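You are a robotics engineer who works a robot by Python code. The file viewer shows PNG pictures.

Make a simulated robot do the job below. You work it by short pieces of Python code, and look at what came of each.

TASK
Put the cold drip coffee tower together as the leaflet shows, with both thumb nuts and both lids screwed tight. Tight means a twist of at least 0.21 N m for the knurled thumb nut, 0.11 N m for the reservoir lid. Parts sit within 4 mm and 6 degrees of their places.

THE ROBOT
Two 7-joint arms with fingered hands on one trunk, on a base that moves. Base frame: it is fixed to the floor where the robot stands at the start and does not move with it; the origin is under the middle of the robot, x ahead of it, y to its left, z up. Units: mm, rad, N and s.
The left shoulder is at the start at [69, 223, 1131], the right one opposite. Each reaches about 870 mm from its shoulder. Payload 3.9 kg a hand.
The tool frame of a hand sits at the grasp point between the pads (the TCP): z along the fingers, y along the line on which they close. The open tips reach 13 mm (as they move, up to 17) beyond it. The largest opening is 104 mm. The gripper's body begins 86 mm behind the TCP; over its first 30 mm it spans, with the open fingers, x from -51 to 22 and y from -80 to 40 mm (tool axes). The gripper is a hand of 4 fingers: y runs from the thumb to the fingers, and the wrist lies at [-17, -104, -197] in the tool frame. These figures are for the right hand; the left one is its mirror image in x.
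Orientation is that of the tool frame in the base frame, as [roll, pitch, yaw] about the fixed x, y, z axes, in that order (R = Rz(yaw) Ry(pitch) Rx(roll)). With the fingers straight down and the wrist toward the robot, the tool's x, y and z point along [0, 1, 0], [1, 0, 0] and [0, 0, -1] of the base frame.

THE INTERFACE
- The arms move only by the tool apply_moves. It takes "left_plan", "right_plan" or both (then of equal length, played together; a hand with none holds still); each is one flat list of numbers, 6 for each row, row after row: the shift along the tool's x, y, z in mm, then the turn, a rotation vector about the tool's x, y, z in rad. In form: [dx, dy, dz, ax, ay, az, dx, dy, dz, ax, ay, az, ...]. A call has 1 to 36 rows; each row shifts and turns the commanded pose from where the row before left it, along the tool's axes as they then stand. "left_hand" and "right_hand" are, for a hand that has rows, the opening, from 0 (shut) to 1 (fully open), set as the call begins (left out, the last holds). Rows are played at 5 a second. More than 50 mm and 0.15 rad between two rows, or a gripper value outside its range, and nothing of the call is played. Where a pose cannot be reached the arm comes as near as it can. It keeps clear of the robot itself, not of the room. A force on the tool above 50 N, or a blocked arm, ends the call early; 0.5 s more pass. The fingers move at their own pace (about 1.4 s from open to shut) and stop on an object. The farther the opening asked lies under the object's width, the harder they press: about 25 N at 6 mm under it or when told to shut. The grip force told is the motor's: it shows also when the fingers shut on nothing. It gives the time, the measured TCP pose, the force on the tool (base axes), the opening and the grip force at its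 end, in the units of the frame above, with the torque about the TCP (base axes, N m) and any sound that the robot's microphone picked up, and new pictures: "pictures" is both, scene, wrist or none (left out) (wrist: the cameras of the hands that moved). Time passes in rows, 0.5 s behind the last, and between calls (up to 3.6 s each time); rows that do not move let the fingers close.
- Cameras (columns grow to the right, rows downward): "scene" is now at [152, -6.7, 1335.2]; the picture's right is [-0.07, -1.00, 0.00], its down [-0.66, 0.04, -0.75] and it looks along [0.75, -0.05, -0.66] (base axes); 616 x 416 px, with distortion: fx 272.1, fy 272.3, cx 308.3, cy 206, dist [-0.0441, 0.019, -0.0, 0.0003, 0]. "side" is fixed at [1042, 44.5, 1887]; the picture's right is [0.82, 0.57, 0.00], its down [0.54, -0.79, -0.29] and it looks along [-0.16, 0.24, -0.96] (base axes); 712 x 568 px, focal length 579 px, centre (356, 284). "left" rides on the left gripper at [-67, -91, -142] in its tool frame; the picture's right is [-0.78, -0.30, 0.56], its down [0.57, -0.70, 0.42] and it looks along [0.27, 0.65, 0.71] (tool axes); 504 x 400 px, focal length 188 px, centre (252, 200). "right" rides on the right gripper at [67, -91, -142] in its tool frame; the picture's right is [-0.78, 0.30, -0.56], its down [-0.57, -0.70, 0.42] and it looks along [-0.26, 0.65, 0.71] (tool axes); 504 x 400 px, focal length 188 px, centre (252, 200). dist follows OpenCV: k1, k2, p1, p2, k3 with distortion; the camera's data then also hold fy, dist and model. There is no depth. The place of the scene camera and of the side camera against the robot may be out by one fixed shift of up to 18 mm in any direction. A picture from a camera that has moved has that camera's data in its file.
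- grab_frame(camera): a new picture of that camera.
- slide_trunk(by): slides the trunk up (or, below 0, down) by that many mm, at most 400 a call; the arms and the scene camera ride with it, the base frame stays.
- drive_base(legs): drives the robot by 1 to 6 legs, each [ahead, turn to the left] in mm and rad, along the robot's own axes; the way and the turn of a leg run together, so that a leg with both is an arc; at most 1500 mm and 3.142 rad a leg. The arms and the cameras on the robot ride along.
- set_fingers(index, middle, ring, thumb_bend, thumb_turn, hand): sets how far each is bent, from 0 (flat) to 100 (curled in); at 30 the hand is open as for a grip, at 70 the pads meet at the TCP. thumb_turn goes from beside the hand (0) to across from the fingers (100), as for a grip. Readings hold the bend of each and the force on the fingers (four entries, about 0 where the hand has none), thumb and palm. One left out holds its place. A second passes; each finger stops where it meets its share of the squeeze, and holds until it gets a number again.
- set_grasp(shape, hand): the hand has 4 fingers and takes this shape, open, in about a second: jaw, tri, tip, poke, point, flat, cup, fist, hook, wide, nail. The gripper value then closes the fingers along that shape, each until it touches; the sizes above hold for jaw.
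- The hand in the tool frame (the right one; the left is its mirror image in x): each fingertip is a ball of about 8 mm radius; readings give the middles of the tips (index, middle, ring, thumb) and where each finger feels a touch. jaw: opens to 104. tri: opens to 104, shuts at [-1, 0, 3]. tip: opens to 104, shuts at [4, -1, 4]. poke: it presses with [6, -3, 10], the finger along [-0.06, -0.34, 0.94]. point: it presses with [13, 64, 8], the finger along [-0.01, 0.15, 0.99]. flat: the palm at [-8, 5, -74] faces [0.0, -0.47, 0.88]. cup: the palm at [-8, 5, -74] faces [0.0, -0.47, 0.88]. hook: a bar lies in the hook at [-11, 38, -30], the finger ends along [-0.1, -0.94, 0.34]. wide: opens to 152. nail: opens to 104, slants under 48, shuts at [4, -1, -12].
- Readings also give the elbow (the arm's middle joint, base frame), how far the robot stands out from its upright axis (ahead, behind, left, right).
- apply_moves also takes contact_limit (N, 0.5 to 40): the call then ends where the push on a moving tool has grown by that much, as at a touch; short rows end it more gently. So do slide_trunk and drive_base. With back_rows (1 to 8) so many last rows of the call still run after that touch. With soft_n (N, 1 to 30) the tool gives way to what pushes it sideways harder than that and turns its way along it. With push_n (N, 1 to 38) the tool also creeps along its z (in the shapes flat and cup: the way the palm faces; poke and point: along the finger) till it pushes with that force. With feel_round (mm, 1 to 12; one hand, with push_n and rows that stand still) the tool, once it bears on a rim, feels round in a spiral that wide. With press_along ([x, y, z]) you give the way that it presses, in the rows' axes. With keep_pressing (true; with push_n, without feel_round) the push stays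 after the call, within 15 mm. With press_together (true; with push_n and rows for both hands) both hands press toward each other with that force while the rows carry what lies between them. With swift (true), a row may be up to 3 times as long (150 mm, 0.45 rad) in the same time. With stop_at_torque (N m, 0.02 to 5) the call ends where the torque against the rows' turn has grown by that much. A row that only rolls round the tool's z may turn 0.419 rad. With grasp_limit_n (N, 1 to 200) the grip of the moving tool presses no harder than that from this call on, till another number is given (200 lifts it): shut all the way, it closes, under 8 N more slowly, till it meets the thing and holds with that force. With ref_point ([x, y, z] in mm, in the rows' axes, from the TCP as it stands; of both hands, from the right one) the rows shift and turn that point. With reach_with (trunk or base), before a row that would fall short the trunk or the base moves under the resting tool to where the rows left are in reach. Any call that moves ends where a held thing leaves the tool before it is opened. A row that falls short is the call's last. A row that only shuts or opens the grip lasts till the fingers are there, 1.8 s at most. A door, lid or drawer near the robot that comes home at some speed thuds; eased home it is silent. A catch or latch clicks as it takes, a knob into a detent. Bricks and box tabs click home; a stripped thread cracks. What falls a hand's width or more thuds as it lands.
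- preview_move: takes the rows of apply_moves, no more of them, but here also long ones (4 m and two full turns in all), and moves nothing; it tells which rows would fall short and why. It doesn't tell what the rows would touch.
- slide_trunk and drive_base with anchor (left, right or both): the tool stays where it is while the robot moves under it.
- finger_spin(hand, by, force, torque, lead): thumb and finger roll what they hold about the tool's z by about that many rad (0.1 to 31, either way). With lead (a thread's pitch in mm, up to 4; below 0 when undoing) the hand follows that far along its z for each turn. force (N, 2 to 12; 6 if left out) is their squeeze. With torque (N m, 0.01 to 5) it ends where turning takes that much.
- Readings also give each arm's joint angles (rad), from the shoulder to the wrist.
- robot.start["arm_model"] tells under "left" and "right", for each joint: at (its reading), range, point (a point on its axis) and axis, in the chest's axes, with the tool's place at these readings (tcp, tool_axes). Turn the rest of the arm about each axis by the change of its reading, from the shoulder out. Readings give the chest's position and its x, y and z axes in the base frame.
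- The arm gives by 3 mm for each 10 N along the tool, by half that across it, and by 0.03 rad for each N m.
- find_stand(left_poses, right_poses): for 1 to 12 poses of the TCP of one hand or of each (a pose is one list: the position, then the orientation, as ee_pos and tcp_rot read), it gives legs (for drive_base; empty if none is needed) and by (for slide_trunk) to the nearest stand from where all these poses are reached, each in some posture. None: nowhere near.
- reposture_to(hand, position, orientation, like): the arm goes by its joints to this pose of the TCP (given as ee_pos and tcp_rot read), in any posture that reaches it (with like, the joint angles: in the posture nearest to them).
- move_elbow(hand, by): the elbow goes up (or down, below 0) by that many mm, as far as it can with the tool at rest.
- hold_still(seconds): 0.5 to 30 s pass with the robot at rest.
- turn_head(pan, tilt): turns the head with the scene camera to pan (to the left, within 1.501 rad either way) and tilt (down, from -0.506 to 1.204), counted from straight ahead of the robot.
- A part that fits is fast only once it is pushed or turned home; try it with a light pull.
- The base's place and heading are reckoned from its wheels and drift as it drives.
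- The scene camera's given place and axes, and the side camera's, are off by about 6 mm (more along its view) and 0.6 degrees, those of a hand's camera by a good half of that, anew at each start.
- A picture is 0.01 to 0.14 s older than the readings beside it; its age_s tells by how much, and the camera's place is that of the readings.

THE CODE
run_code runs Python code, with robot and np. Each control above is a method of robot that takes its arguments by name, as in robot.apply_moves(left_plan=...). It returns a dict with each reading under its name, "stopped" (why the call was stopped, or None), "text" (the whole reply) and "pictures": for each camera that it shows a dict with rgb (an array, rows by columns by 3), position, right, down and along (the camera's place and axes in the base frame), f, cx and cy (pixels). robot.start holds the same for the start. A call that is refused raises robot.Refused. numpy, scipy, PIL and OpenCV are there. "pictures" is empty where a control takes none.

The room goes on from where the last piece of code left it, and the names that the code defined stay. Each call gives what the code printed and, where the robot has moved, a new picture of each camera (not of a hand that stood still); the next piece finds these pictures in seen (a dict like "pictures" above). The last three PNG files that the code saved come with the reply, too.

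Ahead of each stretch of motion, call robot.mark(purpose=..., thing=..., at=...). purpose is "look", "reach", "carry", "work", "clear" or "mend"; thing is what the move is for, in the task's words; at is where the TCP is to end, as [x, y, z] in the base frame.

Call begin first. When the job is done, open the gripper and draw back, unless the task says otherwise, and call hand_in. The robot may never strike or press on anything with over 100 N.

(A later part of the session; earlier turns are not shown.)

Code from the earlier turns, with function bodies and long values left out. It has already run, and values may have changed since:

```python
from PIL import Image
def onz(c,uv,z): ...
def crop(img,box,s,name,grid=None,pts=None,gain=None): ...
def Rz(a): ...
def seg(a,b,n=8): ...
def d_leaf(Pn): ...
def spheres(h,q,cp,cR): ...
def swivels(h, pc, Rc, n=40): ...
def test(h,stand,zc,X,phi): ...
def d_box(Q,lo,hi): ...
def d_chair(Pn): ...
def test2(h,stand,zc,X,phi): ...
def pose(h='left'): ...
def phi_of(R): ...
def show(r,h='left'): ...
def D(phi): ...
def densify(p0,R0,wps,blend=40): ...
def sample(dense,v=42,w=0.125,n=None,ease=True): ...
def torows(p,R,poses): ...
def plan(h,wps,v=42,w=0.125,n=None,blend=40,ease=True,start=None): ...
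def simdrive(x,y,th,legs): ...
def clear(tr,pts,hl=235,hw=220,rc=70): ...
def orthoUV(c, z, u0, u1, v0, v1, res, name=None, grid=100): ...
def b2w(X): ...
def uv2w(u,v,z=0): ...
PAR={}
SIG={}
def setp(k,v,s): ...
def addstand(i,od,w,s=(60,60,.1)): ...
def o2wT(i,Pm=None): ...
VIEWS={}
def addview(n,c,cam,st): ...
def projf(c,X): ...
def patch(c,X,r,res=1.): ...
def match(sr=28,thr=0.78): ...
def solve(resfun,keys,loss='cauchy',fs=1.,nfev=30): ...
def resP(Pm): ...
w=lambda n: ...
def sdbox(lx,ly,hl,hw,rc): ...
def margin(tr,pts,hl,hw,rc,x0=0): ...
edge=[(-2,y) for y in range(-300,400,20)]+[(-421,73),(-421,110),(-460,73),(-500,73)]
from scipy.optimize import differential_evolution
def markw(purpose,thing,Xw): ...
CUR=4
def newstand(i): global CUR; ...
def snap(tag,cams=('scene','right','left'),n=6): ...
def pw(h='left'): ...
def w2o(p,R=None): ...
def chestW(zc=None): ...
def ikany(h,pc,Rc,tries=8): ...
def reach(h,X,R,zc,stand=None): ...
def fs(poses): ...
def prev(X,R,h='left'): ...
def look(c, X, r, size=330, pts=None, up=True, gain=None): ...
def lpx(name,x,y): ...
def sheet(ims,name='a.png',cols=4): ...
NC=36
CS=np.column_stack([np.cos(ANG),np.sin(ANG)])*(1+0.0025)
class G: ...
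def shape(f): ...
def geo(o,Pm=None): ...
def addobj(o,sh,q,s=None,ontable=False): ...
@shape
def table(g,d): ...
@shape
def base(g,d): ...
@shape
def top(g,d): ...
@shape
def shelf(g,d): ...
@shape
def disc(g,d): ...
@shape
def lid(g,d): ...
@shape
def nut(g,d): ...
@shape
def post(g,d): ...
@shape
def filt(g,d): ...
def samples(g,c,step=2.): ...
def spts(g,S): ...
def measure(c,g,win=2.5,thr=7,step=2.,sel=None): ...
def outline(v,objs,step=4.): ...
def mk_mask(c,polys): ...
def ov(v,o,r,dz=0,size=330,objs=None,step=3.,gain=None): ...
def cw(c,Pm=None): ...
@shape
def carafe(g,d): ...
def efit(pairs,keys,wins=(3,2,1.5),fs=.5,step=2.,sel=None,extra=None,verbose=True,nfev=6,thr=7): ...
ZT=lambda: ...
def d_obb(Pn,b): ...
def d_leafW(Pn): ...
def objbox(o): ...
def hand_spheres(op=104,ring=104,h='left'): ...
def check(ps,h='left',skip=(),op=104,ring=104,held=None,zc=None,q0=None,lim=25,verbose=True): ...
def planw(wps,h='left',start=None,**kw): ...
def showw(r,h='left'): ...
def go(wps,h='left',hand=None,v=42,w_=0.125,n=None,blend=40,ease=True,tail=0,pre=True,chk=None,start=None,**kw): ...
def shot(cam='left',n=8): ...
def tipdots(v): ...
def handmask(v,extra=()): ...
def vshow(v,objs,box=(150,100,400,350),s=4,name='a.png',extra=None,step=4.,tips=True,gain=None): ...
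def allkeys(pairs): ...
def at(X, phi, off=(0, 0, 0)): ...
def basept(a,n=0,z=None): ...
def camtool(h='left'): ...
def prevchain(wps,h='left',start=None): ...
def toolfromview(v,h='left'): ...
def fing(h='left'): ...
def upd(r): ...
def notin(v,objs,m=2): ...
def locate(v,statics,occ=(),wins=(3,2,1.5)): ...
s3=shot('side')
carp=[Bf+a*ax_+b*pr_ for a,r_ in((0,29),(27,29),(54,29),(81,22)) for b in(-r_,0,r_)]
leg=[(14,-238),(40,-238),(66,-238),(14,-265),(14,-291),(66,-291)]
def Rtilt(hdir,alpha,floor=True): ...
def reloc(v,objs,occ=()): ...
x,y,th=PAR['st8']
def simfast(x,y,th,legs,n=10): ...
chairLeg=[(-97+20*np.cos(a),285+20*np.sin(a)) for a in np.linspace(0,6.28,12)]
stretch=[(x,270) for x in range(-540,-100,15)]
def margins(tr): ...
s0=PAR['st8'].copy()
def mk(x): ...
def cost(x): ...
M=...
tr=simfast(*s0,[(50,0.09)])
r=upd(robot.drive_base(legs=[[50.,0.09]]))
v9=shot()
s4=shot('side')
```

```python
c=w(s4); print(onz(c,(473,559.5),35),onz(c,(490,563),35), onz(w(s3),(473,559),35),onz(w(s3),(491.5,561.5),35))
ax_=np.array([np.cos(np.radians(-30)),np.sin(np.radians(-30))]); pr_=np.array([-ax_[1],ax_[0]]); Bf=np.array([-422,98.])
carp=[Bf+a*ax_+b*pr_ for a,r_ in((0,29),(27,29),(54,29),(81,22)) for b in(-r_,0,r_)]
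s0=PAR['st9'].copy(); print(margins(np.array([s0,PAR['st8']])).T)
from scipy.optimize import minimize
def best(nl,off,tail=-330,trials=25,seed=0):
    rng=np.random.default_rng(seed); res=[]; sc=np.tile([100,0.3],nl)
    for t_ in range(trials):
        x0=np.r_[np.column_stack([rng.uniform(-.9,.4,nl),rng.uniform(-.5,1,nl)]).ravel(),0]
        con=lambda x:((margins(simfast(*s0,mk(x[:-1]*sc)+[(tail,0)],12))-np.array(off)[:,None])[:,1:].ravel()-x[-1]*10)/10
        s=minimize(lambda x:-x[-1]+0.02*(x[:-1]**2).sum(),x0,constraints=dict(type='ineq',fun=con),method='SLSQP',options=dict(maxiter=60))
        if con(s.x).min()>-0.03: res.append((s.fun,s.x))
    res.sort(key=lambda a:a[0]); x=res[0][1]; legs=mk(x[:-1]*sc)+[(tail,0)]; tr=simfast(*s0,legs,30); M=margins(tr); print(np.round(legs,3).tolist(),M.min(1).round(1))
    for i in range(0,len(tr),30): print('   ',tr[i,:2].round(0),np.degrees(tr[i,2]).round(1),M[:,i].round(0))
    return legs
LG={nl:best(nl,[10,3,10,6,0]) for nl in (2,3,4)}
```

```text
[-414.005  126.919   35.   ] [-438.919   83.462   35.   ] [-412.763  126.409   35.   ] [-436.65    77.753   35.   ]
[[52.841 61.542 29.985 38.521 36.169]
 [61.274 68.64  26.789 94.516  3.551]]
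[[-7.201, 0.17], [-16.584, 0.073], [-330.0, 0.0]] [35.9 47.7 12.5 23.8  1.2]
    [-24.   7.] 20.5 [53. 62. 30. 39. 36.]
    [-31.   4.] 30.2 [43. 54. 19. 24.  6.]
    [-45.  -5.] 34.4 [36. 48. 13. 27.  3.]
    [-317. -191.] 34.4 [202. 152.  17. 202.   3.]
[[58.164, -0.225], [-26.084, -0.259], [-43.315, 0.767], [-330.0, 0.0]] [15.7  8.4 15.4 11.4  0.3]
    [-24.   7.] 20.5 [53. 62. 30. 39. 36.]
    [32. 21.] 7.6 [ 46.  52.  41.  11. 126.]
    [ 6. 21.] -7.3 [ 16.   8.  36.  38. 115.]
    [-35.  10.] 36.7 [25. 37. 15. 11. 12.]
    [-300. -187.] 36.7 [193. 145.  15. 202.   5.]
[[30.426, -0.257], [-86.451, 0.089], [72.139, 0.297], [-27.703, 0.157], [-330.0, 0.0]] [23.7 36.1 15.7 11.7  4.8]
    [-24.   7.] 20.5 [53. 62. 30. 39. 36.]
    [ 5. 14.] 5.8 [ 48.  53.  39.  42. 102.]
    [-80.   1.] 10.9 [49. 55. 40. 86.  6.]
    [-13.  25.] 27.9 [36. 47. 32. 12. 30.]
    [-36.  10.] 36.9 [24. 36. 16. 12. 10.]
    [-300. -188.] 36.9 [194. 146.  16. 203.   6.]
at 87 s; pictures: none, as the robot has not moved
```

```python
for lg in ([(-20,.245)],[(-24,.25)],[(-18,.255)]):
    tr=simfast(*s0,lg+[(-330,0)],30); print(lg,margins(tr).min(1).round(1),tr[30])
r=upd(robot.drive_base(legs=[[-20.,0.245]])); showw(r)
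newstand(10); print(PAR['st10']); v9=shot(); handmask(v9); reloc(v9,['base','lid1','nut1','f1','lid2','nut2','post2'])
s0=PAR['st10'].copy()
for a in (0,.02,.04,.06): print(a,margins(simfast(*s0,[(-60,a),(-280,0)],30)).min(1).round(1))
```

```text
[(-20, 0.245)] [35.  46.9 13.1 24.2 -2. ] [-42.056  -2.159   0.602]
[(-24, 0.25)] [34.  45.9 13.1 26.6 -2.4] [-45.565  -4.053   0.607]
[(-18, 0.255)] [34.3 46.2 11.8 21.5 -0.5] [-40.241  -1.316   0.612]
t 89.1 l p [ 145.5  430.9 1081.2] phi 60.7 tilt [-0.1 -0.1] F [-0.2  0.6  0.3] T [ 0.03 -0.02  0.01] w 80.1 gf 0.1 elb [-264.  360. 1225.] q [-0.26  0.83 -0.52  2.44 -0.09 -1.51  1.27] zc 1430.6
[-38.997  -5.753  -5.683]
stand 10 [-36.514  -5.922] -325.7 {'base': (270, 0.1), 'lid1': (65, 0.11), 'nut1': (28, 0.43), 'f1': (30, 0.22)}
0 [41.7 53.5  7.2 18.5  7.6]
0.02 [38.8 50.9  6.  18.5  8.2]
0.04 [35.9 48.2  4.6 18.5  8.7]
0.06 [32.8 45.3  3.2 18.5  9.1]
at 89 s; pictures: scene, right, left, side
```

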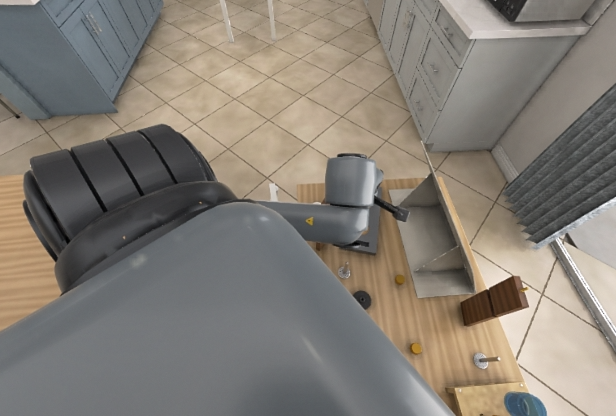

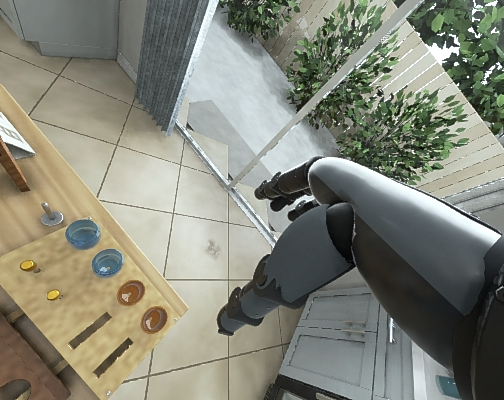

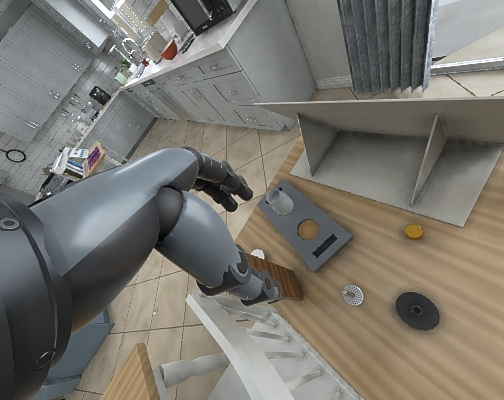

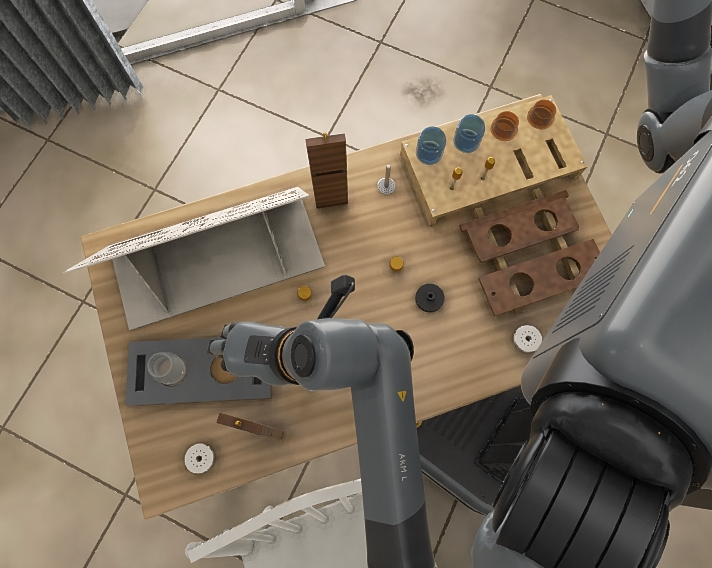

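```python
legs=[(-410.,0.),(-240.,0.19)]; tr=simfast(*s0,legs,30); print(margins(tr).min(1),tr[-1,:2],np.degrees(tr[-1,2])%360)
r=upd(robot.drive_base(legs=[list(l) for l in legs])); showw(r)
newstand(11); print(PAR['st11'][:2],np.degrees(PAR['st11'][2])%360); v9=shot(); handmask(v9); s4=shot('side')
_=crop(VIEWS[s4],(420,468,580,568),5,'a.png',grid=20)
```

```text
[41.711 53.53   7.183 18.541 -1.229] [-559.468 -390.194] 45.18772318882077
t 92.5 l p [ 126.2  414.7 1082.2] phi 60.6 tilt [-0.1 -0.1] F [ 0.7  0.1 -0.1] T [-0.02  0.02 -0.03] w 80.1 gf 0.1 elb [-282.  346. 1226.] q [-0.26  0.82 -0.52  2.44 -0.09 -1.51  1.27] zc 1430.6
   > stopped in leg 1: the robot was blocked (the scanner: something stands in the base's way); the commanded pose is now the measured one
[-60.45 -16.75] 34.35876356506867
at 93 s; pictures: scene, right, left, side, a.png
```

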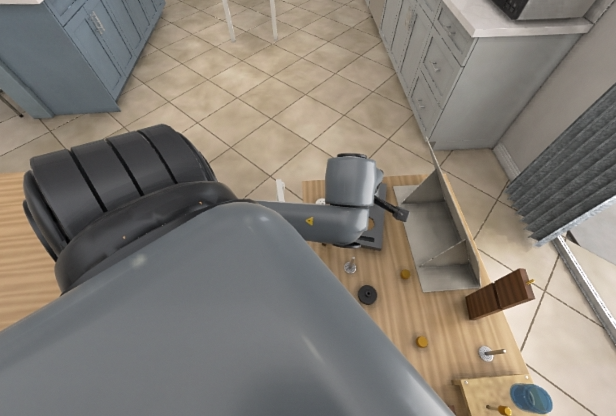

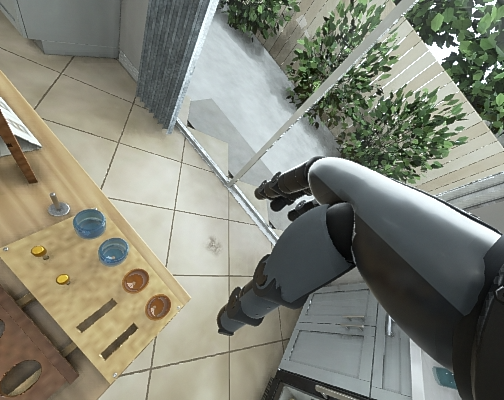

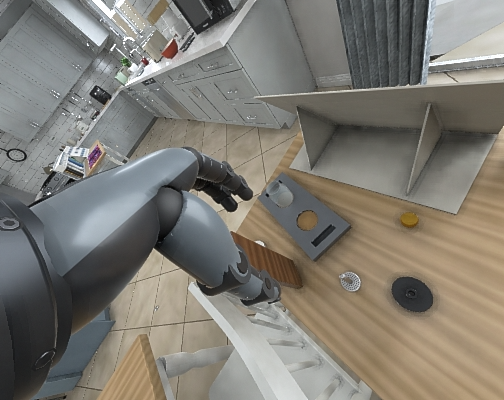

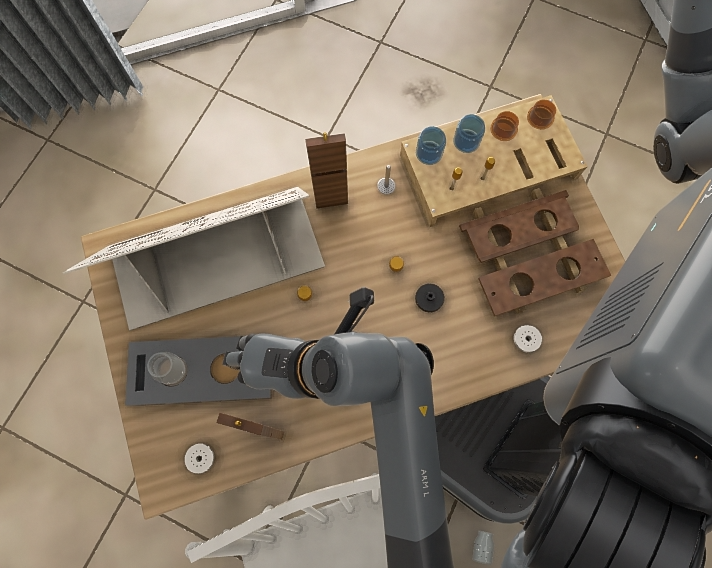

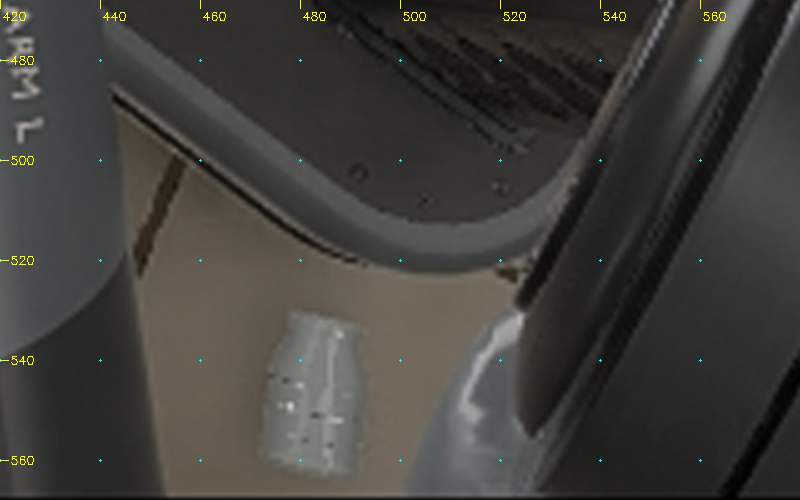

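```python
reloc(v9,['base','lid1','nut1','f1','nut2','post2'][:4])
@shape
def carafeL(g,d):
    r,h1,rn,h2,H=PAR['d_carafe']; rn=22
    def cx(r_,x): return g.add(np.column_stack([np.full(NC,x),CS*r_]))
    g.part(cx(r,0),cx(r,h1),cx(rn,h2)); g.part(cx(rn,h2),cx(rn,H))
setp('d_carafeL',[0],1); addobj('car2','carafeL',[-422,98,28.6,np.radians(-30)],[20,20,.01,.3])
print(efit([(s4,'car2')],['o_car2'],wins=(3,2,1.5),thr=5)); q=PAR['o_car2']; print(np.degrees(q[3]))
ax_=np.array([np.cos(q[3]),np.sin(q[3])]); pr_=np.array([-ax_[1],ax_[0]]); carp=[q[:2]+a*ax_+b*pr_ for a,r_ in((0,29),(27,29),(54,29),(68,22),(81,22)) for b in(-r_,0,r_)]
s0=PAR['st11'].copy(); d=np.array(carp)-s0[:2]; print((d@Rz(s0[2])[:2,:2]).round(0)[::3].tolist(), ((np.array(leg)-s0[:2])@Rz(s0[2])[:2,:2]).round(0).tolist())
for a in (0,.02,.04,.08): print(a,margins(simfast(*s0,[(-60,a),(-280,0)],30)).min(1).round(1))
box=np.vstack([seg(np.array([-236,213,z]),np.array([100,213,z]),40) for z in(30,)]+[seg(np.array([-236,213,30]),np.array([-236,0,30]),25)])@Rz(s0[2]).T+np.r_[s0[:2],0]
_=crop(VIEWS[s4],(430,478,550,568),7,'a.png',pts=projf(w(s4),np.vstack(outline(s4,['car2'],2)+[box])))
```

```text
stand 11 [-60.547 -15.731] -325.65 {'base': (257, 0.1), 'lid1': (61, 0.12), 'nut1': (27, 0.32), 'f1': (30, 0.23)}
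  o_car2 [-429.172  105.985   28.6     -0.538]
{('S31', 'car2'): (43, 0.27)}
-30.83876540410791
[[-262.0, 296.0], [-251.0, 272.0], [-239.0, 247.0], [-227.0, 238.0], [-222.0, 226.0]] [[-64.0, -226.0], [-42.0, -240.0], [-21.0, -255.0], [-79.0, -248.0], [-94.0, -269.0], [-51.0, -299.0]]
0 [36.2 48.  12.6 43.  12.7]
0.02 [32.8 44.8 11.9 43.  12.7]
0.04 [29.3 41.6 11.  43.  12.7]
0.08 [22.1 34.8  9.1 43.  12.7]
at 93 s; pictures: a.png
```

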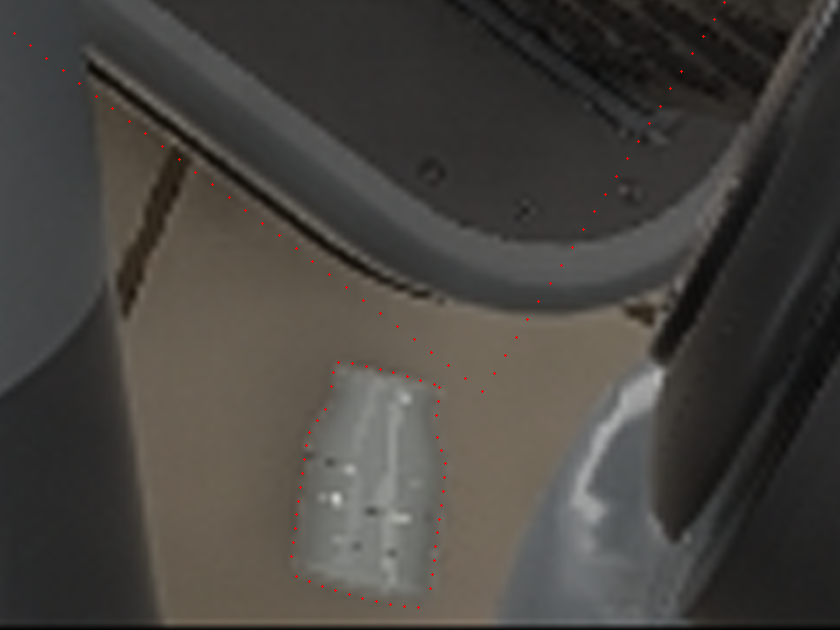

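```python
legs=[(-480.,0.),(-140.,0.19)]; tr=simfast(*s0,legs,30); print(margins(tr).min(1),tr[-1,:2],np.degrees(tr[-1,2])%360)
r=upd(robot.drive_base(legs=[list(l) for l in legs])); showw(r)
newstand(12); print(PAR['st12'][:2],np.degrees(PAR['st12'][2])%360); v9=shot(); handmask(v9); s4=shot('side')
```

```text
[36.164 47.992 12.574 43.009 12.715] [-564.271 -376.003] 45.23237106705437
t 94.2 l p [ 126.1  415.7 1082.2] phi 60.6 tilt [-0.1 -0.1] F [ 0.9 -0.7 -0.1] T [ 0.02 -0.02  0.  ] w 80.1 gf 0.1 elb [-282.  347. 1226.] q [-0.26  0.82 -0.52  2.44 -0.09 -1.51  1.27] zc 1430.6
   > stopped in leg 1: the robot was blocked (the scanner: something stands in the base's way); the commanded pose is now the measured one
[-60.547 -15.731] 34.34611566378919
at 94 s; pictures: scene, side
```

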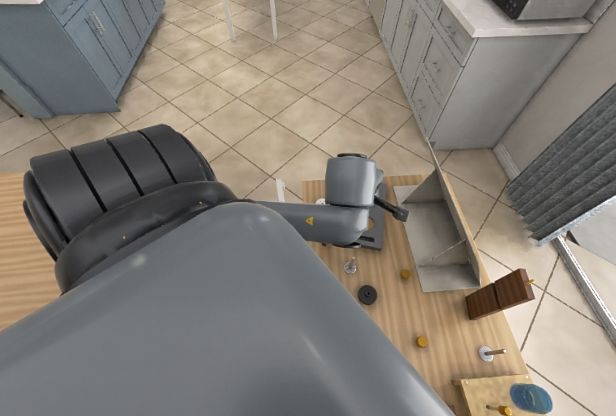

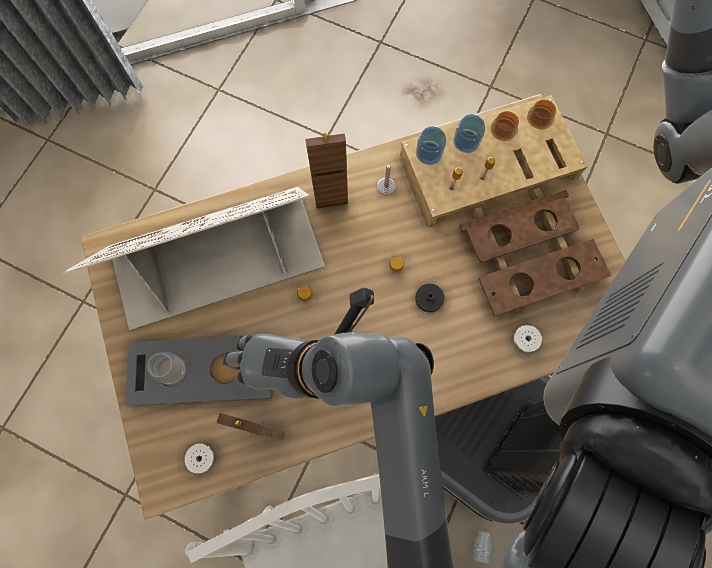

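```python
LC=np.array([14,-238.])
print([(i,round(float(np.linalg.norm(PAR['st%d'%i][:2]-LC)),1)) for i in range(6,13)])
s0=PAR['st12'].copy(); s0[2]%=2*np.pi
_m=margins
def margins2(tr): return np.vstack([_m(tr),np.linalg.norm(tr[:,:2]-LC,axis=1)-238])
def best2(nl,off,trials=30,seed=0,lam=0.03,first=None):
    rng=np.random.default_rng(seed); res=[]; sc=np.tile([100,0.3],nl)
    def build(x): return mk(x[:2*nl]*sc)+[(-110,0),(-150,x[2*nl]*.3),(-250,0)]
    def con(x):
        M=margins2(simfast(*s0,build(x),8))-np.array(off)[:,None]; M=M-x[-1]*10; M[:,:4]=np.maximum(M[:,:4],0) if first else M[:,:4]; return M[:,1:].ravel()/10
    for t_ in range(trials):
        x0=np.r_[np.column_stack([rng.uniform(.2,.8,nl)*(-1)**np.arange(nl),rng.uniform(-1,1,nl)]).ravel(),0,0]
        s=minimize(lambda x:-x[-1]+lam*(x[:-1]**2).sum(),x0,constraints=dict(type='ineq',fun=con),method='SLSQP',options=dict(maxiter=80))
        if con(s.x).min()>-0.03: res.append((s.fun,s.x))
    res.sort(key=lambda a:a[0]); x=res[0][1]; legs=build(x); tr=simfast(*s0,legs,30); M=margins2(tr); print(np.round(legs,3).tolist(),M[:,12:].min(1).round(1))
    for i in range(0,len(tr),30): print('   ',tr[i,:2].round(0),np.degrees(tr[i,2]).round(1),M[:,i].round(0))
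    return legs
LG={nl:best2(nl,[4,3,4,6,0,0],first=True,lam=.01) for nl in (3,4,5)}
```

```text
[(6, 237.7), (7, 234.0), (8, 240.7), (9, 248.0), (10, 237.5), (11, 234.4), (12, 234.4)]
[[-530.563, 0.489], [-0.047, 0.0], [0.321, 0.0], [-110.0, 0.0], [-150.0, -0.0], [-250.0, 0.0]] [144.  104.1  16.6 179.5  11.1  14.2]
    [-61. -16.] 34.3 [36. 48. 13. 43. 13. -4.]
    [-410. -408.] 62.3 [504. 370. 126. 396. 178. 219.]
    [-410. -408.] 62.4 [504. 370. 126. 396. 179. 219.]
    [-410. -408.] 62.4 [503. 370. 126. 396. 178. 218.]
    [-461. -505.] 62.4 [613. 468. 205. 495. 288. 307.]
    [-530. -638.] 62.4 [763. 604. 342. 636. 438. 438.]
    [-646. -860.] 62.4 [1013.  843.  584.  877.  688.  669.]
[[-585.873, 0.766], [-0.345, 0.0], [0.26, 0.0], [0.294, 0.001], [-110.0, 0.0], [-150.0, -0.0], [-250.0, 0.0]] [188.9 128.2  18.4 173.8   9.5  14.8]
    [-61. -16.] 34.3 [36. 48. 13. 43. 13. -4.]
    [-378. -491.] 78.2 [561. 487. 136. 387. 291. 229.]
    [-378. -492.] 78.2 [562. 487. 136. 388. 291. 229.]
    [-378. -491.] 78.3 [561. 487. 136. 387. 291. 229.]
    [-378. -491.] 78.3 [561. 487. 136. 387. 291. 228.]
    [-400. -599.] 78.3 [671. 595. 198. 483. 401. 311.]
    [-431. -746.] 78.3 [821. 743. 326. 621. 551. 437.]
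    [-481. -990.] 78.3 [1071.  991.  565.  861.  801.  663.]
[[24975.674, -0.191], [-0.727, -0.001], [-0.216, -0.002], [-0.168, -0.002], [0.396, -0.001], [-110.0, 0.0], [-150.0, 0.0], [-250.0, 0.0]] [9605.9 9640.3 9755.2 9495.2 9944.4 9807.6]
    [-61. -16.] 34.3 [36. 48. 13. 43. 13. -4.]
    [21776. 12028.] 23.4 [24554. 24588. 24679. 24452. 24890. 24743.]
    [21775. 12028.] 23.3 [24553. 24587. 24678. 24451. 24889. 24742.]
    [21775. 12028.] 23.2 [24552. 24586. 24678. 24450. 24889. 24742.]
    [21775. 12028.] 23.1 [24552. 24586. 24677. 24450. 24888. 24742.]
    [21775. 12028.] 23.0 [24552. 24586. 24677. 24450. 24888. 24742.]
    [21674. 11985.] 23.0 [24442. 24476. 24568. 24341. 24779. 24633.]
    [21536. 11926.] 23.0 [24293. 24327. 24419. 24191. 24629. 24484.]
    [21306. 11828.] 23.0 [24044. 24078. 24170. 23942. 24380. 24235.]
at 94 s; pictures: none, as the robot has not moved
```

```python
def best2(nl,off,trials=30,seed=0,lam=0.01,relax=3,sign0=1):
    rng=np.random.default_rng(seed); res=[]; sc=np.tile([100,0.3],nl)
    def build(x): return mk(x[:2*nl]*sc)+[(-60,x[2*nl+1]*.3),(-70,0),(-120,x[2*nl]*.3),(-120,0),(-130,0)]
    def con(x):
        M=margins2(simfast(*s0,build(x),10))-np.array(off)[:,None]-x[-1]*10; M[5,:relax+1]=np.maximum(M[5,:relax+1],1); return M[:,1:].ravel()/10
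    bnd=[]
    for i in range(nl): bnd+=[(0,1.1) if i==0 and sign0>0 else (-1.1,1.1),(-2.8,2.8)]
    bnd+=[(0,1),(-.3,.3),(-3,3)]
    for t_ in range(trials):
        x0=np.r_[np.column_stack([rng.uniform(.2,.7,nl)*(-1)**(np.arange(nl)//rng.integers(1,3))*sign0,rng.uniform(-1.5,1.5,nl)]).ravel(),0,0,0]
        s=minimize(lambda x:-x[-1]+lam*(x[:-1]**2).sum(),x0,bounds=bnd,constraints=dict(type='ineq',fun=con),method='SLSQP',options=dict(maxiter=80))
        if con(s.x).min()>-0.03: res.append((s.fun,s.x))
    res.sort(key=lambda a:a[0]); x=res[0][1]; legs=build(x); tr=simfast(*s0,legs,30); M=margins2(tr); print(np.round(legs,3).tolist(),M[:,12:].min(1).round(1))
    for i in range(0,30*(nl+3)+1,30): print('   ',tr[i,:2].round(0),np.degrees(tr[i,2]).round(1),M[:,i].round(0))
    return legs
LG={nl:best2(nl,[3,3,4,5,0,0],trials=20) for nl in (3,4,5)}
```

```text
[[110.0, -0.536], [-110.0, -0.136], [34.774, 0.728], [-60.0, 0.0], [-70.0, 0.0], [-120.0, 0.0], [-120.0, 0.0], [-130.0, 0.0]] [ 7.4 19.9 25.7  9.3 -1.3  4.2]
    [-61. -16.] 34.3 [36. 48. 13. 43. 13. -4.]
    [42. 20.] 3.6 [ 41.  46.  42.   9. 150.  21.]
    [-68.  20.] -4.1 [ 29.  21.  35. 118.  48.  33.]
    [-35.  30.] 37.6 [ 7. 20. 29. 10. 12. 34.]
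    [-83.  -7.] 37.6 [ 7. 20. 29. 57.  4. 13.]
    [-138.  -49.] 37.6 [  7.  20.  29. 112.   4.   4.]
    [-233. -123.] 37.6 [104.  80.  29. 155.   4.  35.]
[[109.37, -0.521], [-57.922, -0.216], [-34.637, 0.41], [21.291, 0.369], [-60.0, 0.0], [-70.0, 0.0], [-120.0, 0.0], [-120.0, 0.0], [-130.0, 0.0]] [11.7  6.2 25.4  8.2  0.4  3.2]
    [-61. -16.] 34.3 [36. 48. 13. 43. 13. -4.]
    [41. 20.] 4.5 [ 42.  48.  42.   8. 148.  22.]
    [-16.  22.] -7.9 [ 17.   6.  33.  59. 101.  24.]
    [-51.  20.] 15.6 [35. 43. 53. 76. 34. 28.]
    [-32.  29.] 36.7 [12. 24. 28.  8. 13. 33.]
    [-80.  -7.] 36.7 [12. 24. 28. 56.  3. 11.]
    [-136.  -49.] 36.7 [ 12.  24.  28. 112.   3.   3.]
    [-232. -121.] 36.7 [ 99.  79.  28. 152.   3.  35.]
[[110.0, -0.536], [-110.0, -0.138], [34.783, 0.731], [-10.959, -0.0], [-98.911, -0.0], [-60.0, 0.0], [-70.0, 0.0], [-120.0, 0.0], [-120.0, 0.0], [-130.0, 0.0]] [ 7.3 19.8 25.7  9.3 -1.3  4.3]
    [-61. -16.] 34.3 [36. 48. 13. 43. 13. -4.]
    [42. 20.] 3.6 [ 41.  46.  42.   9. 150.  21.]
    [-68.  20.] -4.2 [ 29.  20.  35. 118.  49.  33.]
    [-35.  30.] 37.6 [ 7. 20. 29.  9. 12. 34.]
    [-44.  23.] 37.6 [ 7. 20. 29. 20. 10. 30.]
    [-122.  -37.] 37.6 [ 7. 20. 29. 97.  4.  5.]
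    [-170.  -74.] 37.6 [ 29.  32.  29. 144.   4.   8.]
    [-225. -116.] 37.6 [ 94.  74.  29. 153.   4.  30.]
    [-320. -190.] 37.6 [212. 147.  29. 207.   4. 100.]
at 94 s; pictures: none, as the robot has not moved
```

```python
legs=[(100.,-0.49),(-95.,-0.2)]; tr=simfast(*s0,legs,30); print(margins2(tr)[:,6:].min(1).round(1),tr[30],tr[-1])
r=upd(robot.drive_base(legs=[list(l) for l in legs])); showw(r)
newstand(13); PAR['st13'][2]=(PAR['st13'][2]+np.pi)%(2*np.pi)-np.pi; SIG['st13'][0][2]=PAR['st13'][2]; print(PAR['st13']); v9=shot(); handmask(v9); reloc(v9,['lid1','nut1','f1','lid2','nut2','post2','f2'])
s0=PAR['st13'].copy(); print(margins2(np.array([s0])).ravel())
LG={nl:best2(nl,[3,3,4,5,0,0],trials=12,relax=0) for nl in (1,2)}
```

```text
[30.1 19.5 18.7 13.9  4.5  1.7] [32.301 18.631  0.109] [-62.536  17.734  -0.091]
t 97.9 l p [ 150.3  410.7 1081.2] phi 58.5 tilt [-0.1 -0.1] F [ 0.5  0.2 -0.4] T [ 0.03  0.01 -0.02] w 80.1 gf 0.1 elb [-263.  362. 1224.] q [-0.26  0.82 -0.52  2.44 -0.09 -1.51  1.27] zc 1430.3
   > stopped in leg 1: the robot was blocked (base on something outside, behind, 0.04 m up); the commanded pose is now the measured one
[-55.51  -13.543   0.565]
stand 13 [-55.216 -14.542] 32.31 {'lid1': (61, 0.09), 'nut1': (26, 0.38), 'f1': (29, 0.3), 'post2': (28, 0.03)}
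[42.69  54.098 12.857 42.266  6.537 -4.068]
[[65.646, -0.028], [-60.0, -0.024], [-70.0, 0.0], [-120.0, 0.0], [-120.0, 0.0], [-130.0, 0.0]] [43.9 55.2 13.7 -2.6 -7.6 -7.6]
    [-55. -15.] 32.3 [43. 54. 13. 42.  7. -4.]
    [ 1. 20.] 30.7 [45. 56. 15. -3. 37. 20.]
    [-51. -10.] 29.4 [47. 58. 17. 45.  3. -1.]
    [-112.  -45.] 29.4 [ 47.  58.  17. 106.  -8.  -7.]
    [-217. -103.] 29.4 [ 69.  72.  17. 136.  -8.  29.]
[[0.0, 0.171], [62.727, -0.193], [-60.0, -0.0], [-70.0, 0.0], [-120.0, 0.0], [-120.0, 0.0], [-130.0, 0.0]] [18.  31.5 -0.8  0.2 -4.8 -4.8]
    [-55. -15.] 32.3 [43. 54. 13. 42.  7. -4.]
    [-55. -15.] 42.1 [18. 32. -1. 20. 43. -4.]
    [-5. 23.] 31.0 [39. 50. 20.  0. 31. 23.]
    [-56.  -8.] 31.0 [39. 50. 20. 46.  6.  2.]
    [-116.  -44.] 31.0 [ 39.  50.  20. 106.  -5.  -5.]
    [-219. -106.] 31.0 [ 72.  72.  20. 140.  -5.  30.]
at 98 s; pictures: scene, right, left, side
```

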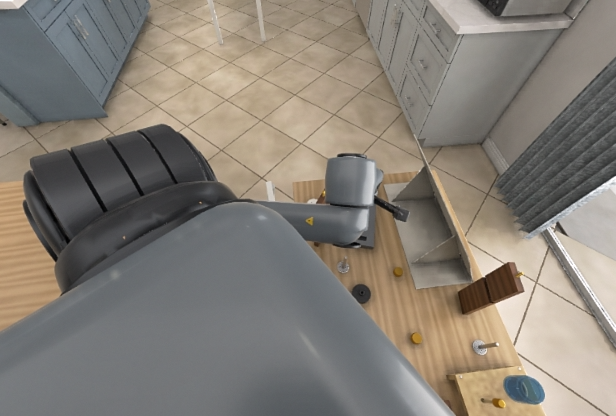

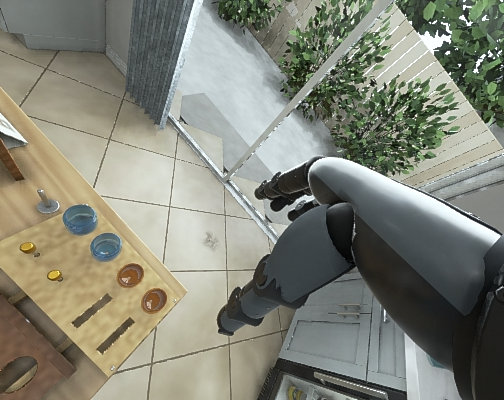

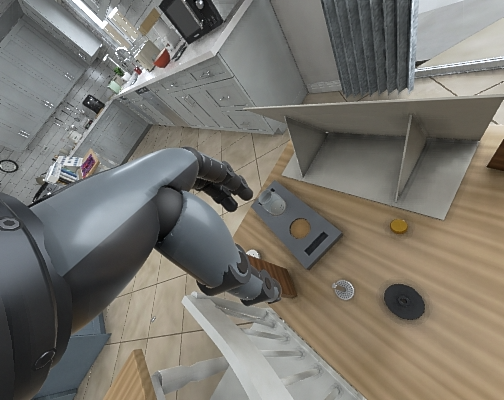

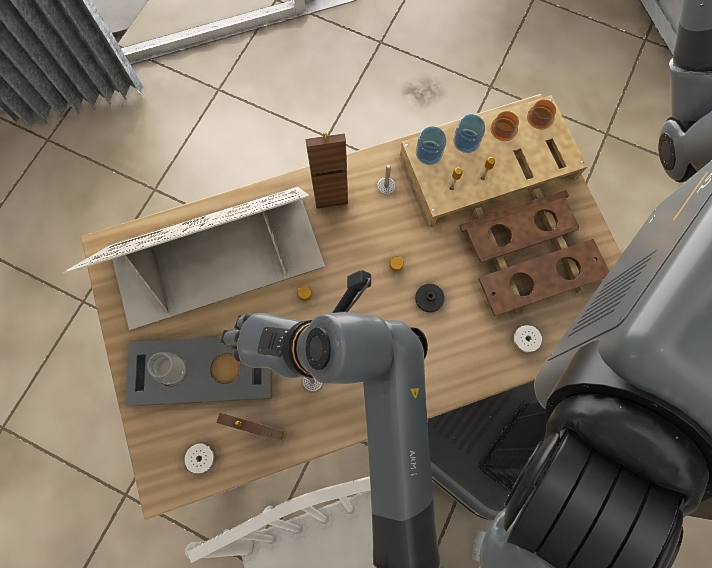

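```python
def setcar(nk=29):
    global carp
    q=PAR['o_car2']; ax_=np.array([np.cos(q[3]),np.sin(q[3])]); pr_=np.array([-ax_[1],ax_[0]]); carp=[q[:2]+a*ax_+b*pr_ for a,r_ in((0,29),(27,29),(54,29),(68,nk),(84,nk)) for b in(-r_,0,r_)]
setcar(); print(margins2(np.array([s0])).ravel())
legs=[(28.,0.),(66.,-0.47)]; tr=simfast(*s0,legs,30); print(margins2(tr)[:,15:].min(1).round(1),margins2(tr)[4,30:].min(),tr[30],tr[-1])
r=upd(robot.drive_base(legs=[list(l) for l in legs])); showw(r)
def restand(objs,occ=()):
    global s0,v9
    i=CUR+1; newstand(i); k='st%d'%i; PAR[k][2]=(PAR[k][2]+np.pi)%(2*np.pi)-np.pi; SIG[k][0][2]=PAR[k][2]; print('odo',PAR[k]); v9=shot(); handmask(v9); reloc(v9,objs,occ); s0=PAR[k].copy()
restand(['lid1','nut1','f1','lid2','nut2','post2','f2'])
s4=shot('side'); print(efit([(s4,'car2')],['o_car2'],wins=(3,2,1.5),thr=5)); setcar(); print(margins2(np.array([s0])).ravel())
_=crop(VIEWS[s4],(430,478,550,568),5,'a.png',pts=projf(w(s4),np.vstack(outline(s4,['car2'],2))))
```

```text
[42.69  54.098 12.857 42.266  3.639 -4.068]
[41.8 47.  12.9 17.4 12.6 -0. ] 12.563048375819744 [-31.551   0.423   0.564] [30.338 21.546  0.094]
t 100.5 l p [ 405.1  309.6 1081.2] phi 31.9 tilt [-0.3 -0.1] F [-0.  -0.9 -0.1] T [ 0.01 -0.    0.02] w 80.1 gf 0.0 elb [  15.  445. 1228.] q [-0.26  0.82 -0.52  2.44 -0.09 -1.51  1.27] zc 1430.8
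odo [32.731 25.62   0.094]
stand 14 [33.577 23.706] 5.37 {'lid1': (7, 0.2), 'nut1': (25, 0.33), 'nut2': (41, 0.66), 'post2': (145, 0.14), 'f2': (47, 0.21)}
  o_car2 [-429.615  107.193   28.6     -0.519]
{('S36', 'car2'): (41, 0.26)}
[ 39.938  45.185  45.724  14.118 131.958  24.437]
at 101 s; pictures: scene, right, left, side, a.png
```

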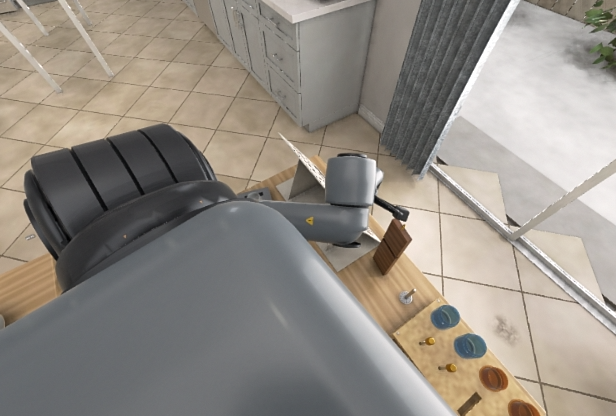

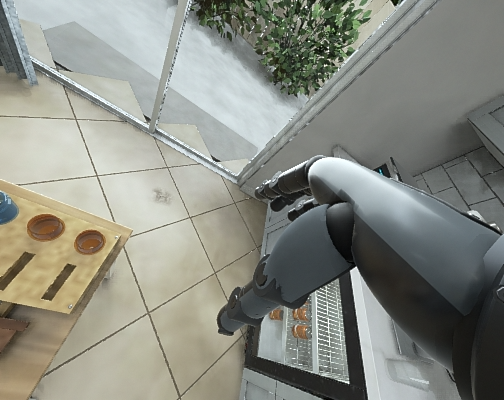

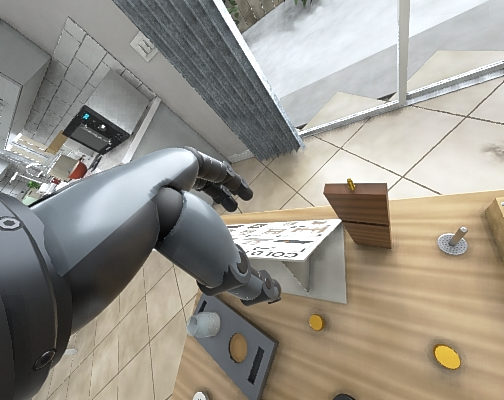

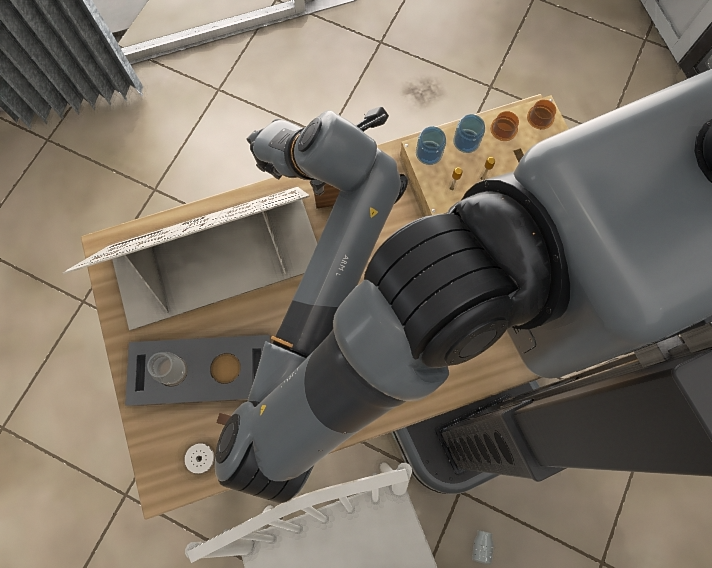

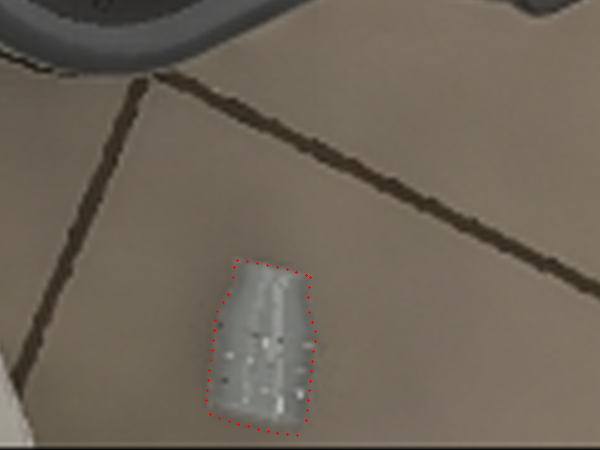

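```python
LG={nl:best2(nl,[2,2,4,5,0,0],trials=14,relax=0,sign0=-1,lam=.005) for nl in (2,3)}
```

```text
[[-103.597, 0.166], [50.882, 0.356], [-60.0, 0.0], [-70.0, 0.0], [-120.0, 0.0], [-120.0, 0.0], [-130.0, 0.0]] [21.  33.1 24.3  4.3 -2.2 -0.7]
    [34. 24.] 5.4 [ 40.  45.  46.  14. 132.  24.]
    [-68.   6.] 14.9 [45. 52. 43. 94.  7. 19.]
    [-22.  27.] 35.3 [21. 33. 24.  4. 19. 29.]
    [-71.  -8.] 35.3 [21. 33. 24. 51. -1.  8.]
    [-129.  -48.] 35.3 [ 21.  33.  24. 108.  -1.  -1.]
    [-226. -117.] 35.3 [ 90.  78.  24. 150.  -1.  31.]
[[-110.0, -0.149], [47.362, 0.626], [-6.75, 0.1], [-60.0, -0.0], [-70.0, 0.0], [-120.0, 0.0], [-120.0, 0.0], [-130.0, 0.0]] [ 5.2 17.8 28.2  9.2 -1.7  3.2]
    [34. 24.] 5.4 [ 40.  45.  46.  14. 132.  24.]
    [-76.  22.] -3.2 [ 29.  23.  38. 110.  33.  37.]
    [-31.  33.] 32.7 [14. 26. 40. 17.  3. 37.]
    [-37.  30.] 38.4 [ 5. 18. 28.  9. 14. 34.]
    [-84.  -8.] 38.4 [ 5. 18. 28. 56.  3. 12.]
    [-139.  -51.] 38.4 [  5.  18.  28. 111.   3.   3.]
    [-233. -126.] 38.4 [108.  82.  28. 159.   3.  33.]
at 101 s; pictures: none, as the robot has not moved
```

```python
legs=[(-100.,-0.15),(42.,0.62)]; tr=simfast(*s0,legs,30); print(margins2(tr).min(1).round(1),tr[30],tr[-1])
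r=upd(robot.drive_base(legs=[list(l) for l in legs])); showw(r)
restand(['base','lid1','nut1','f1','car1'])
print(margins2(np.array([s0])).ravel())
LG={nl:best2(nl,[2,2,4,5,0,0],trials=10,relax=0,sign0=-1,lam=.005) for nl in (1,2)}
```

```text
[18.6 22.5 36.9 12.8  2.9 21.8] [-66.312  21.833  -0.056] [-26.305  32.209   0.564]
t 107.5 l p [ 173.1  454.2 1080. ] phi 59.0 tilt [-0.  -0.1] F [-0.1  0.7  0.9] T [0.06 0.02 0.  ] w 80.1 gf 0.0 elb [-239.  397. 1227.] q [-0.26  0.82 -0.52  2.44 -0.09 -1.5   1.27] zc 1429.7
odo [-29.763  29.957   0.569]
stand 15 [-30.689  30.925] 32.42 {'base': (296, 0.1), 'lid1': (72, 0.12), 'nut1': (29, 0.34), 'f1': (32, 0.22), 'car1': (39, 0.36)}
[17.222 28.653 37.971 16.978  4.489 34.613]
[[-24.801, 0.097], [-60.0, -0.0], [-70.0, 0.0], [-120.0, 0.0], [-120.0, 0.0], [-130.0, 0.0]] [ 7.4 20.  27.7 21.   1.7  2.7]
    [-31.  31.] 32.4 [17. 29. 38. 17.  4. 35.]
    [-51.  17.] 38.0 [ 7. 20. 28. 25.  3. 25.]
    [-98. -20.] 38.0 [ 7. 20. 28. 72.  3.  7.]
    [-153.  -63.] 38.0 [ 16.  21.  28. 127.   3.   4.]
    [-248. -137.] 38.0 [125.  94.  28. 163.   3.  43.]
[[47.888, -0.382], [-69.439, 0.486], [-60.0, -0.0], [-70.0, 0.0], [-120.0, 0.0], [-120.0, 0.0], [-130.0, 0.0]] [ 5.2 17.8 28.2 21.6 -2.5  3.2]
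    [-31.  31.] 32.4 [17. 29. 38. 17.  4. 35.]
    [14. 48.] 10.6 [ 20.  27.  69.  23. 106.  48.]
    [-49.  20.] 38.4 [ 5. 18. 28. 23.  5. 27.]
    [-96. -17.] 38.4 [ 5. 18. 28. 69.  3.  8.]
    [-151.  -61.] 38.4 [ 13.  19.  28. 124.   3.   4.]
    [-245. -135.] 38.4 [123.  92.  28. 163.   3.  40.]
at 108 s; pictures: scene, right, left, side
```

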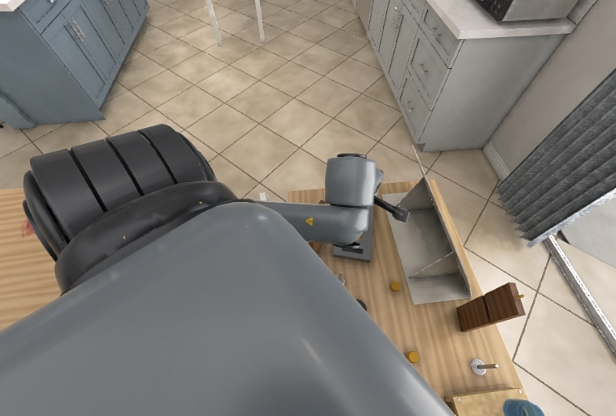

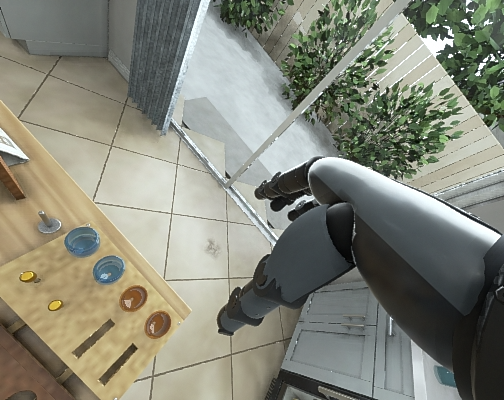

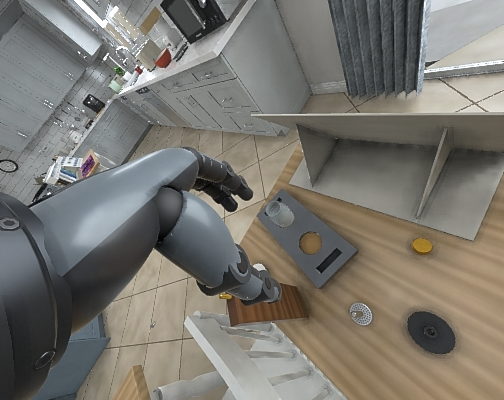

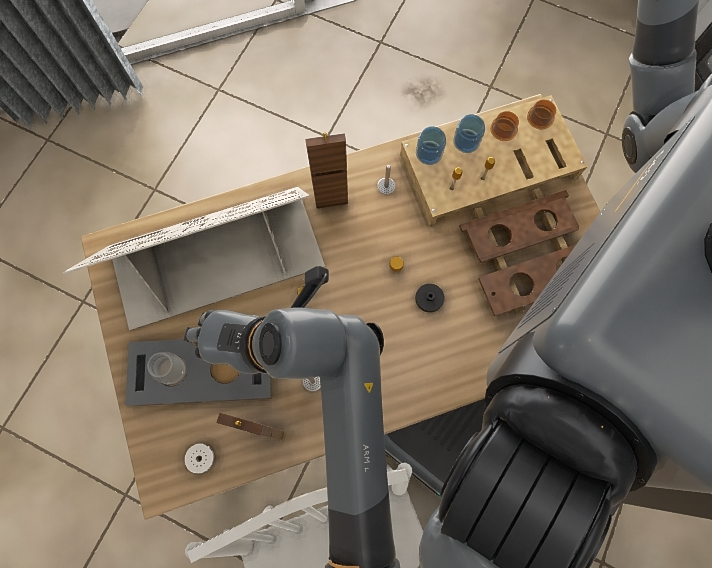

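```python
legs=[(-15.,0.097),(-440.,0.),(-215.,0.12)]; tr=simfast(*s0,legs,40); print(margins2(tr).min(1).round(1),tr[-1,:2],np.degrees(tr[-1,2]))
r=upd(robot.drive_base(legs=[list(l) for l in legs])); showw(r)
i=CUR+1; newstand(i); k='st%d'%i; PAR[k][2]=(PAR[k][2]+np.pi)%(2*np.pi)-np.pi; SIG[k][0][2]=PAR[k][2]; print('odo',PAR[k][:2],np.degrees(PAR[k][2]))
```

```text
[ 7.9 20.5 27.2 17.  -1.3  2.3] [-550.915 -390.609] 44.852681859790856
t 112.5 l p [  53.4  414.1 1082. ] phi 64.5 tilt [-0.1 -0.1] F [-0.5 -0.5 -0.1] T [ 0.    0.   -0.02] w 80.1 gf 0.0 elb [-349.  319. 1227.] q [-0.26  0.82 -0.52  2.44 -0.09 -1.5   1.27] zc 1430.1
   > stopped in leg 2: the robot was blocked (the scanner: something stands in the base's way); the commanded pose is now the measured one
odo [-104.107  -28.403] 38.38881879833679
at 113 s; pictures: scene, right, left, side
```

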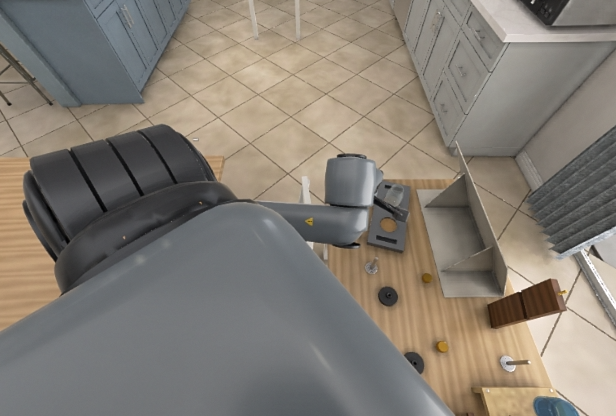

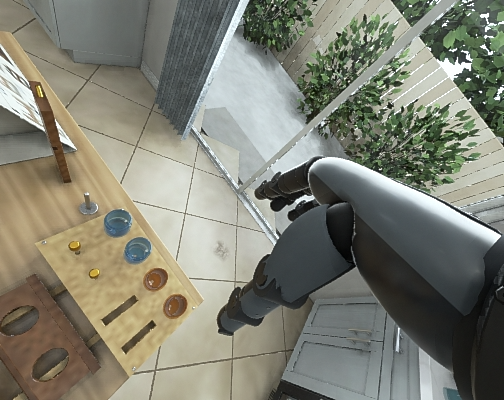

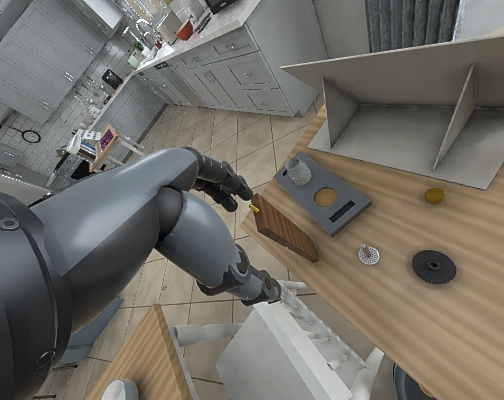

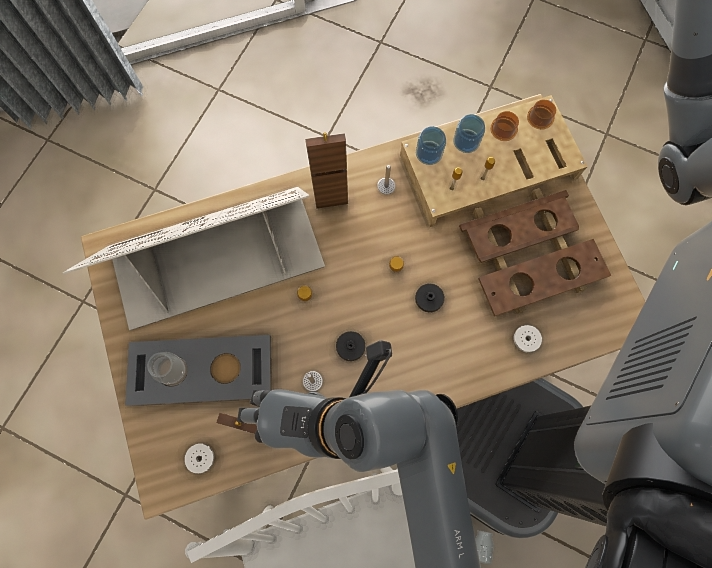

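```python
v9=shot(n=14); handmask(v9); reloc(v9,['base','lid1','nut1','f1','car1','post1']); s0=PAR['st%d'%CUR].copy()
s4=shot('side'); print(margins2(np.array([s0])).ravel())
def boxpts(z): return np.vstack([seg(np.array([-236,213,z]),np.array([236,213,z]),48),seg(np.array([236,213,z]),np.array([236,0,z]),22)])@Rz(s0[2]).T+np.r_[s0[:2],0]
foot=np.vstack([np.column_stack([CS[::3]*15+[-86,284],np.zeros(12)])])
a=crop(VIEWS[v9],(330,310,450,400),6,None,pts=projf(w(v9),np.vstack([boxpts(30),foot])),grid=20)
b_=crop(VIEWS[s4],(440,478,560,568),6,None,pts=projf(w(s4),np.vstack(outline(s4,['car2'],2)+[boxpts(30)])))
Image.fromarray(np.hstack([a,b_])).save('a.png')
```

```text
stand 16 [-102.373  -28.007] 38.38 {'base': (310, 0.13), 'lid1': (62, 0.12), 'nut1': (29, 0.21), 'f1': (32, 0.15), 'car1': (39, 0.41), 'post1': (97, 0.07)}
[ 9.613 22.229 23.866 74.937  7.414  2.083]
at 113 s; pictures: a.png
```

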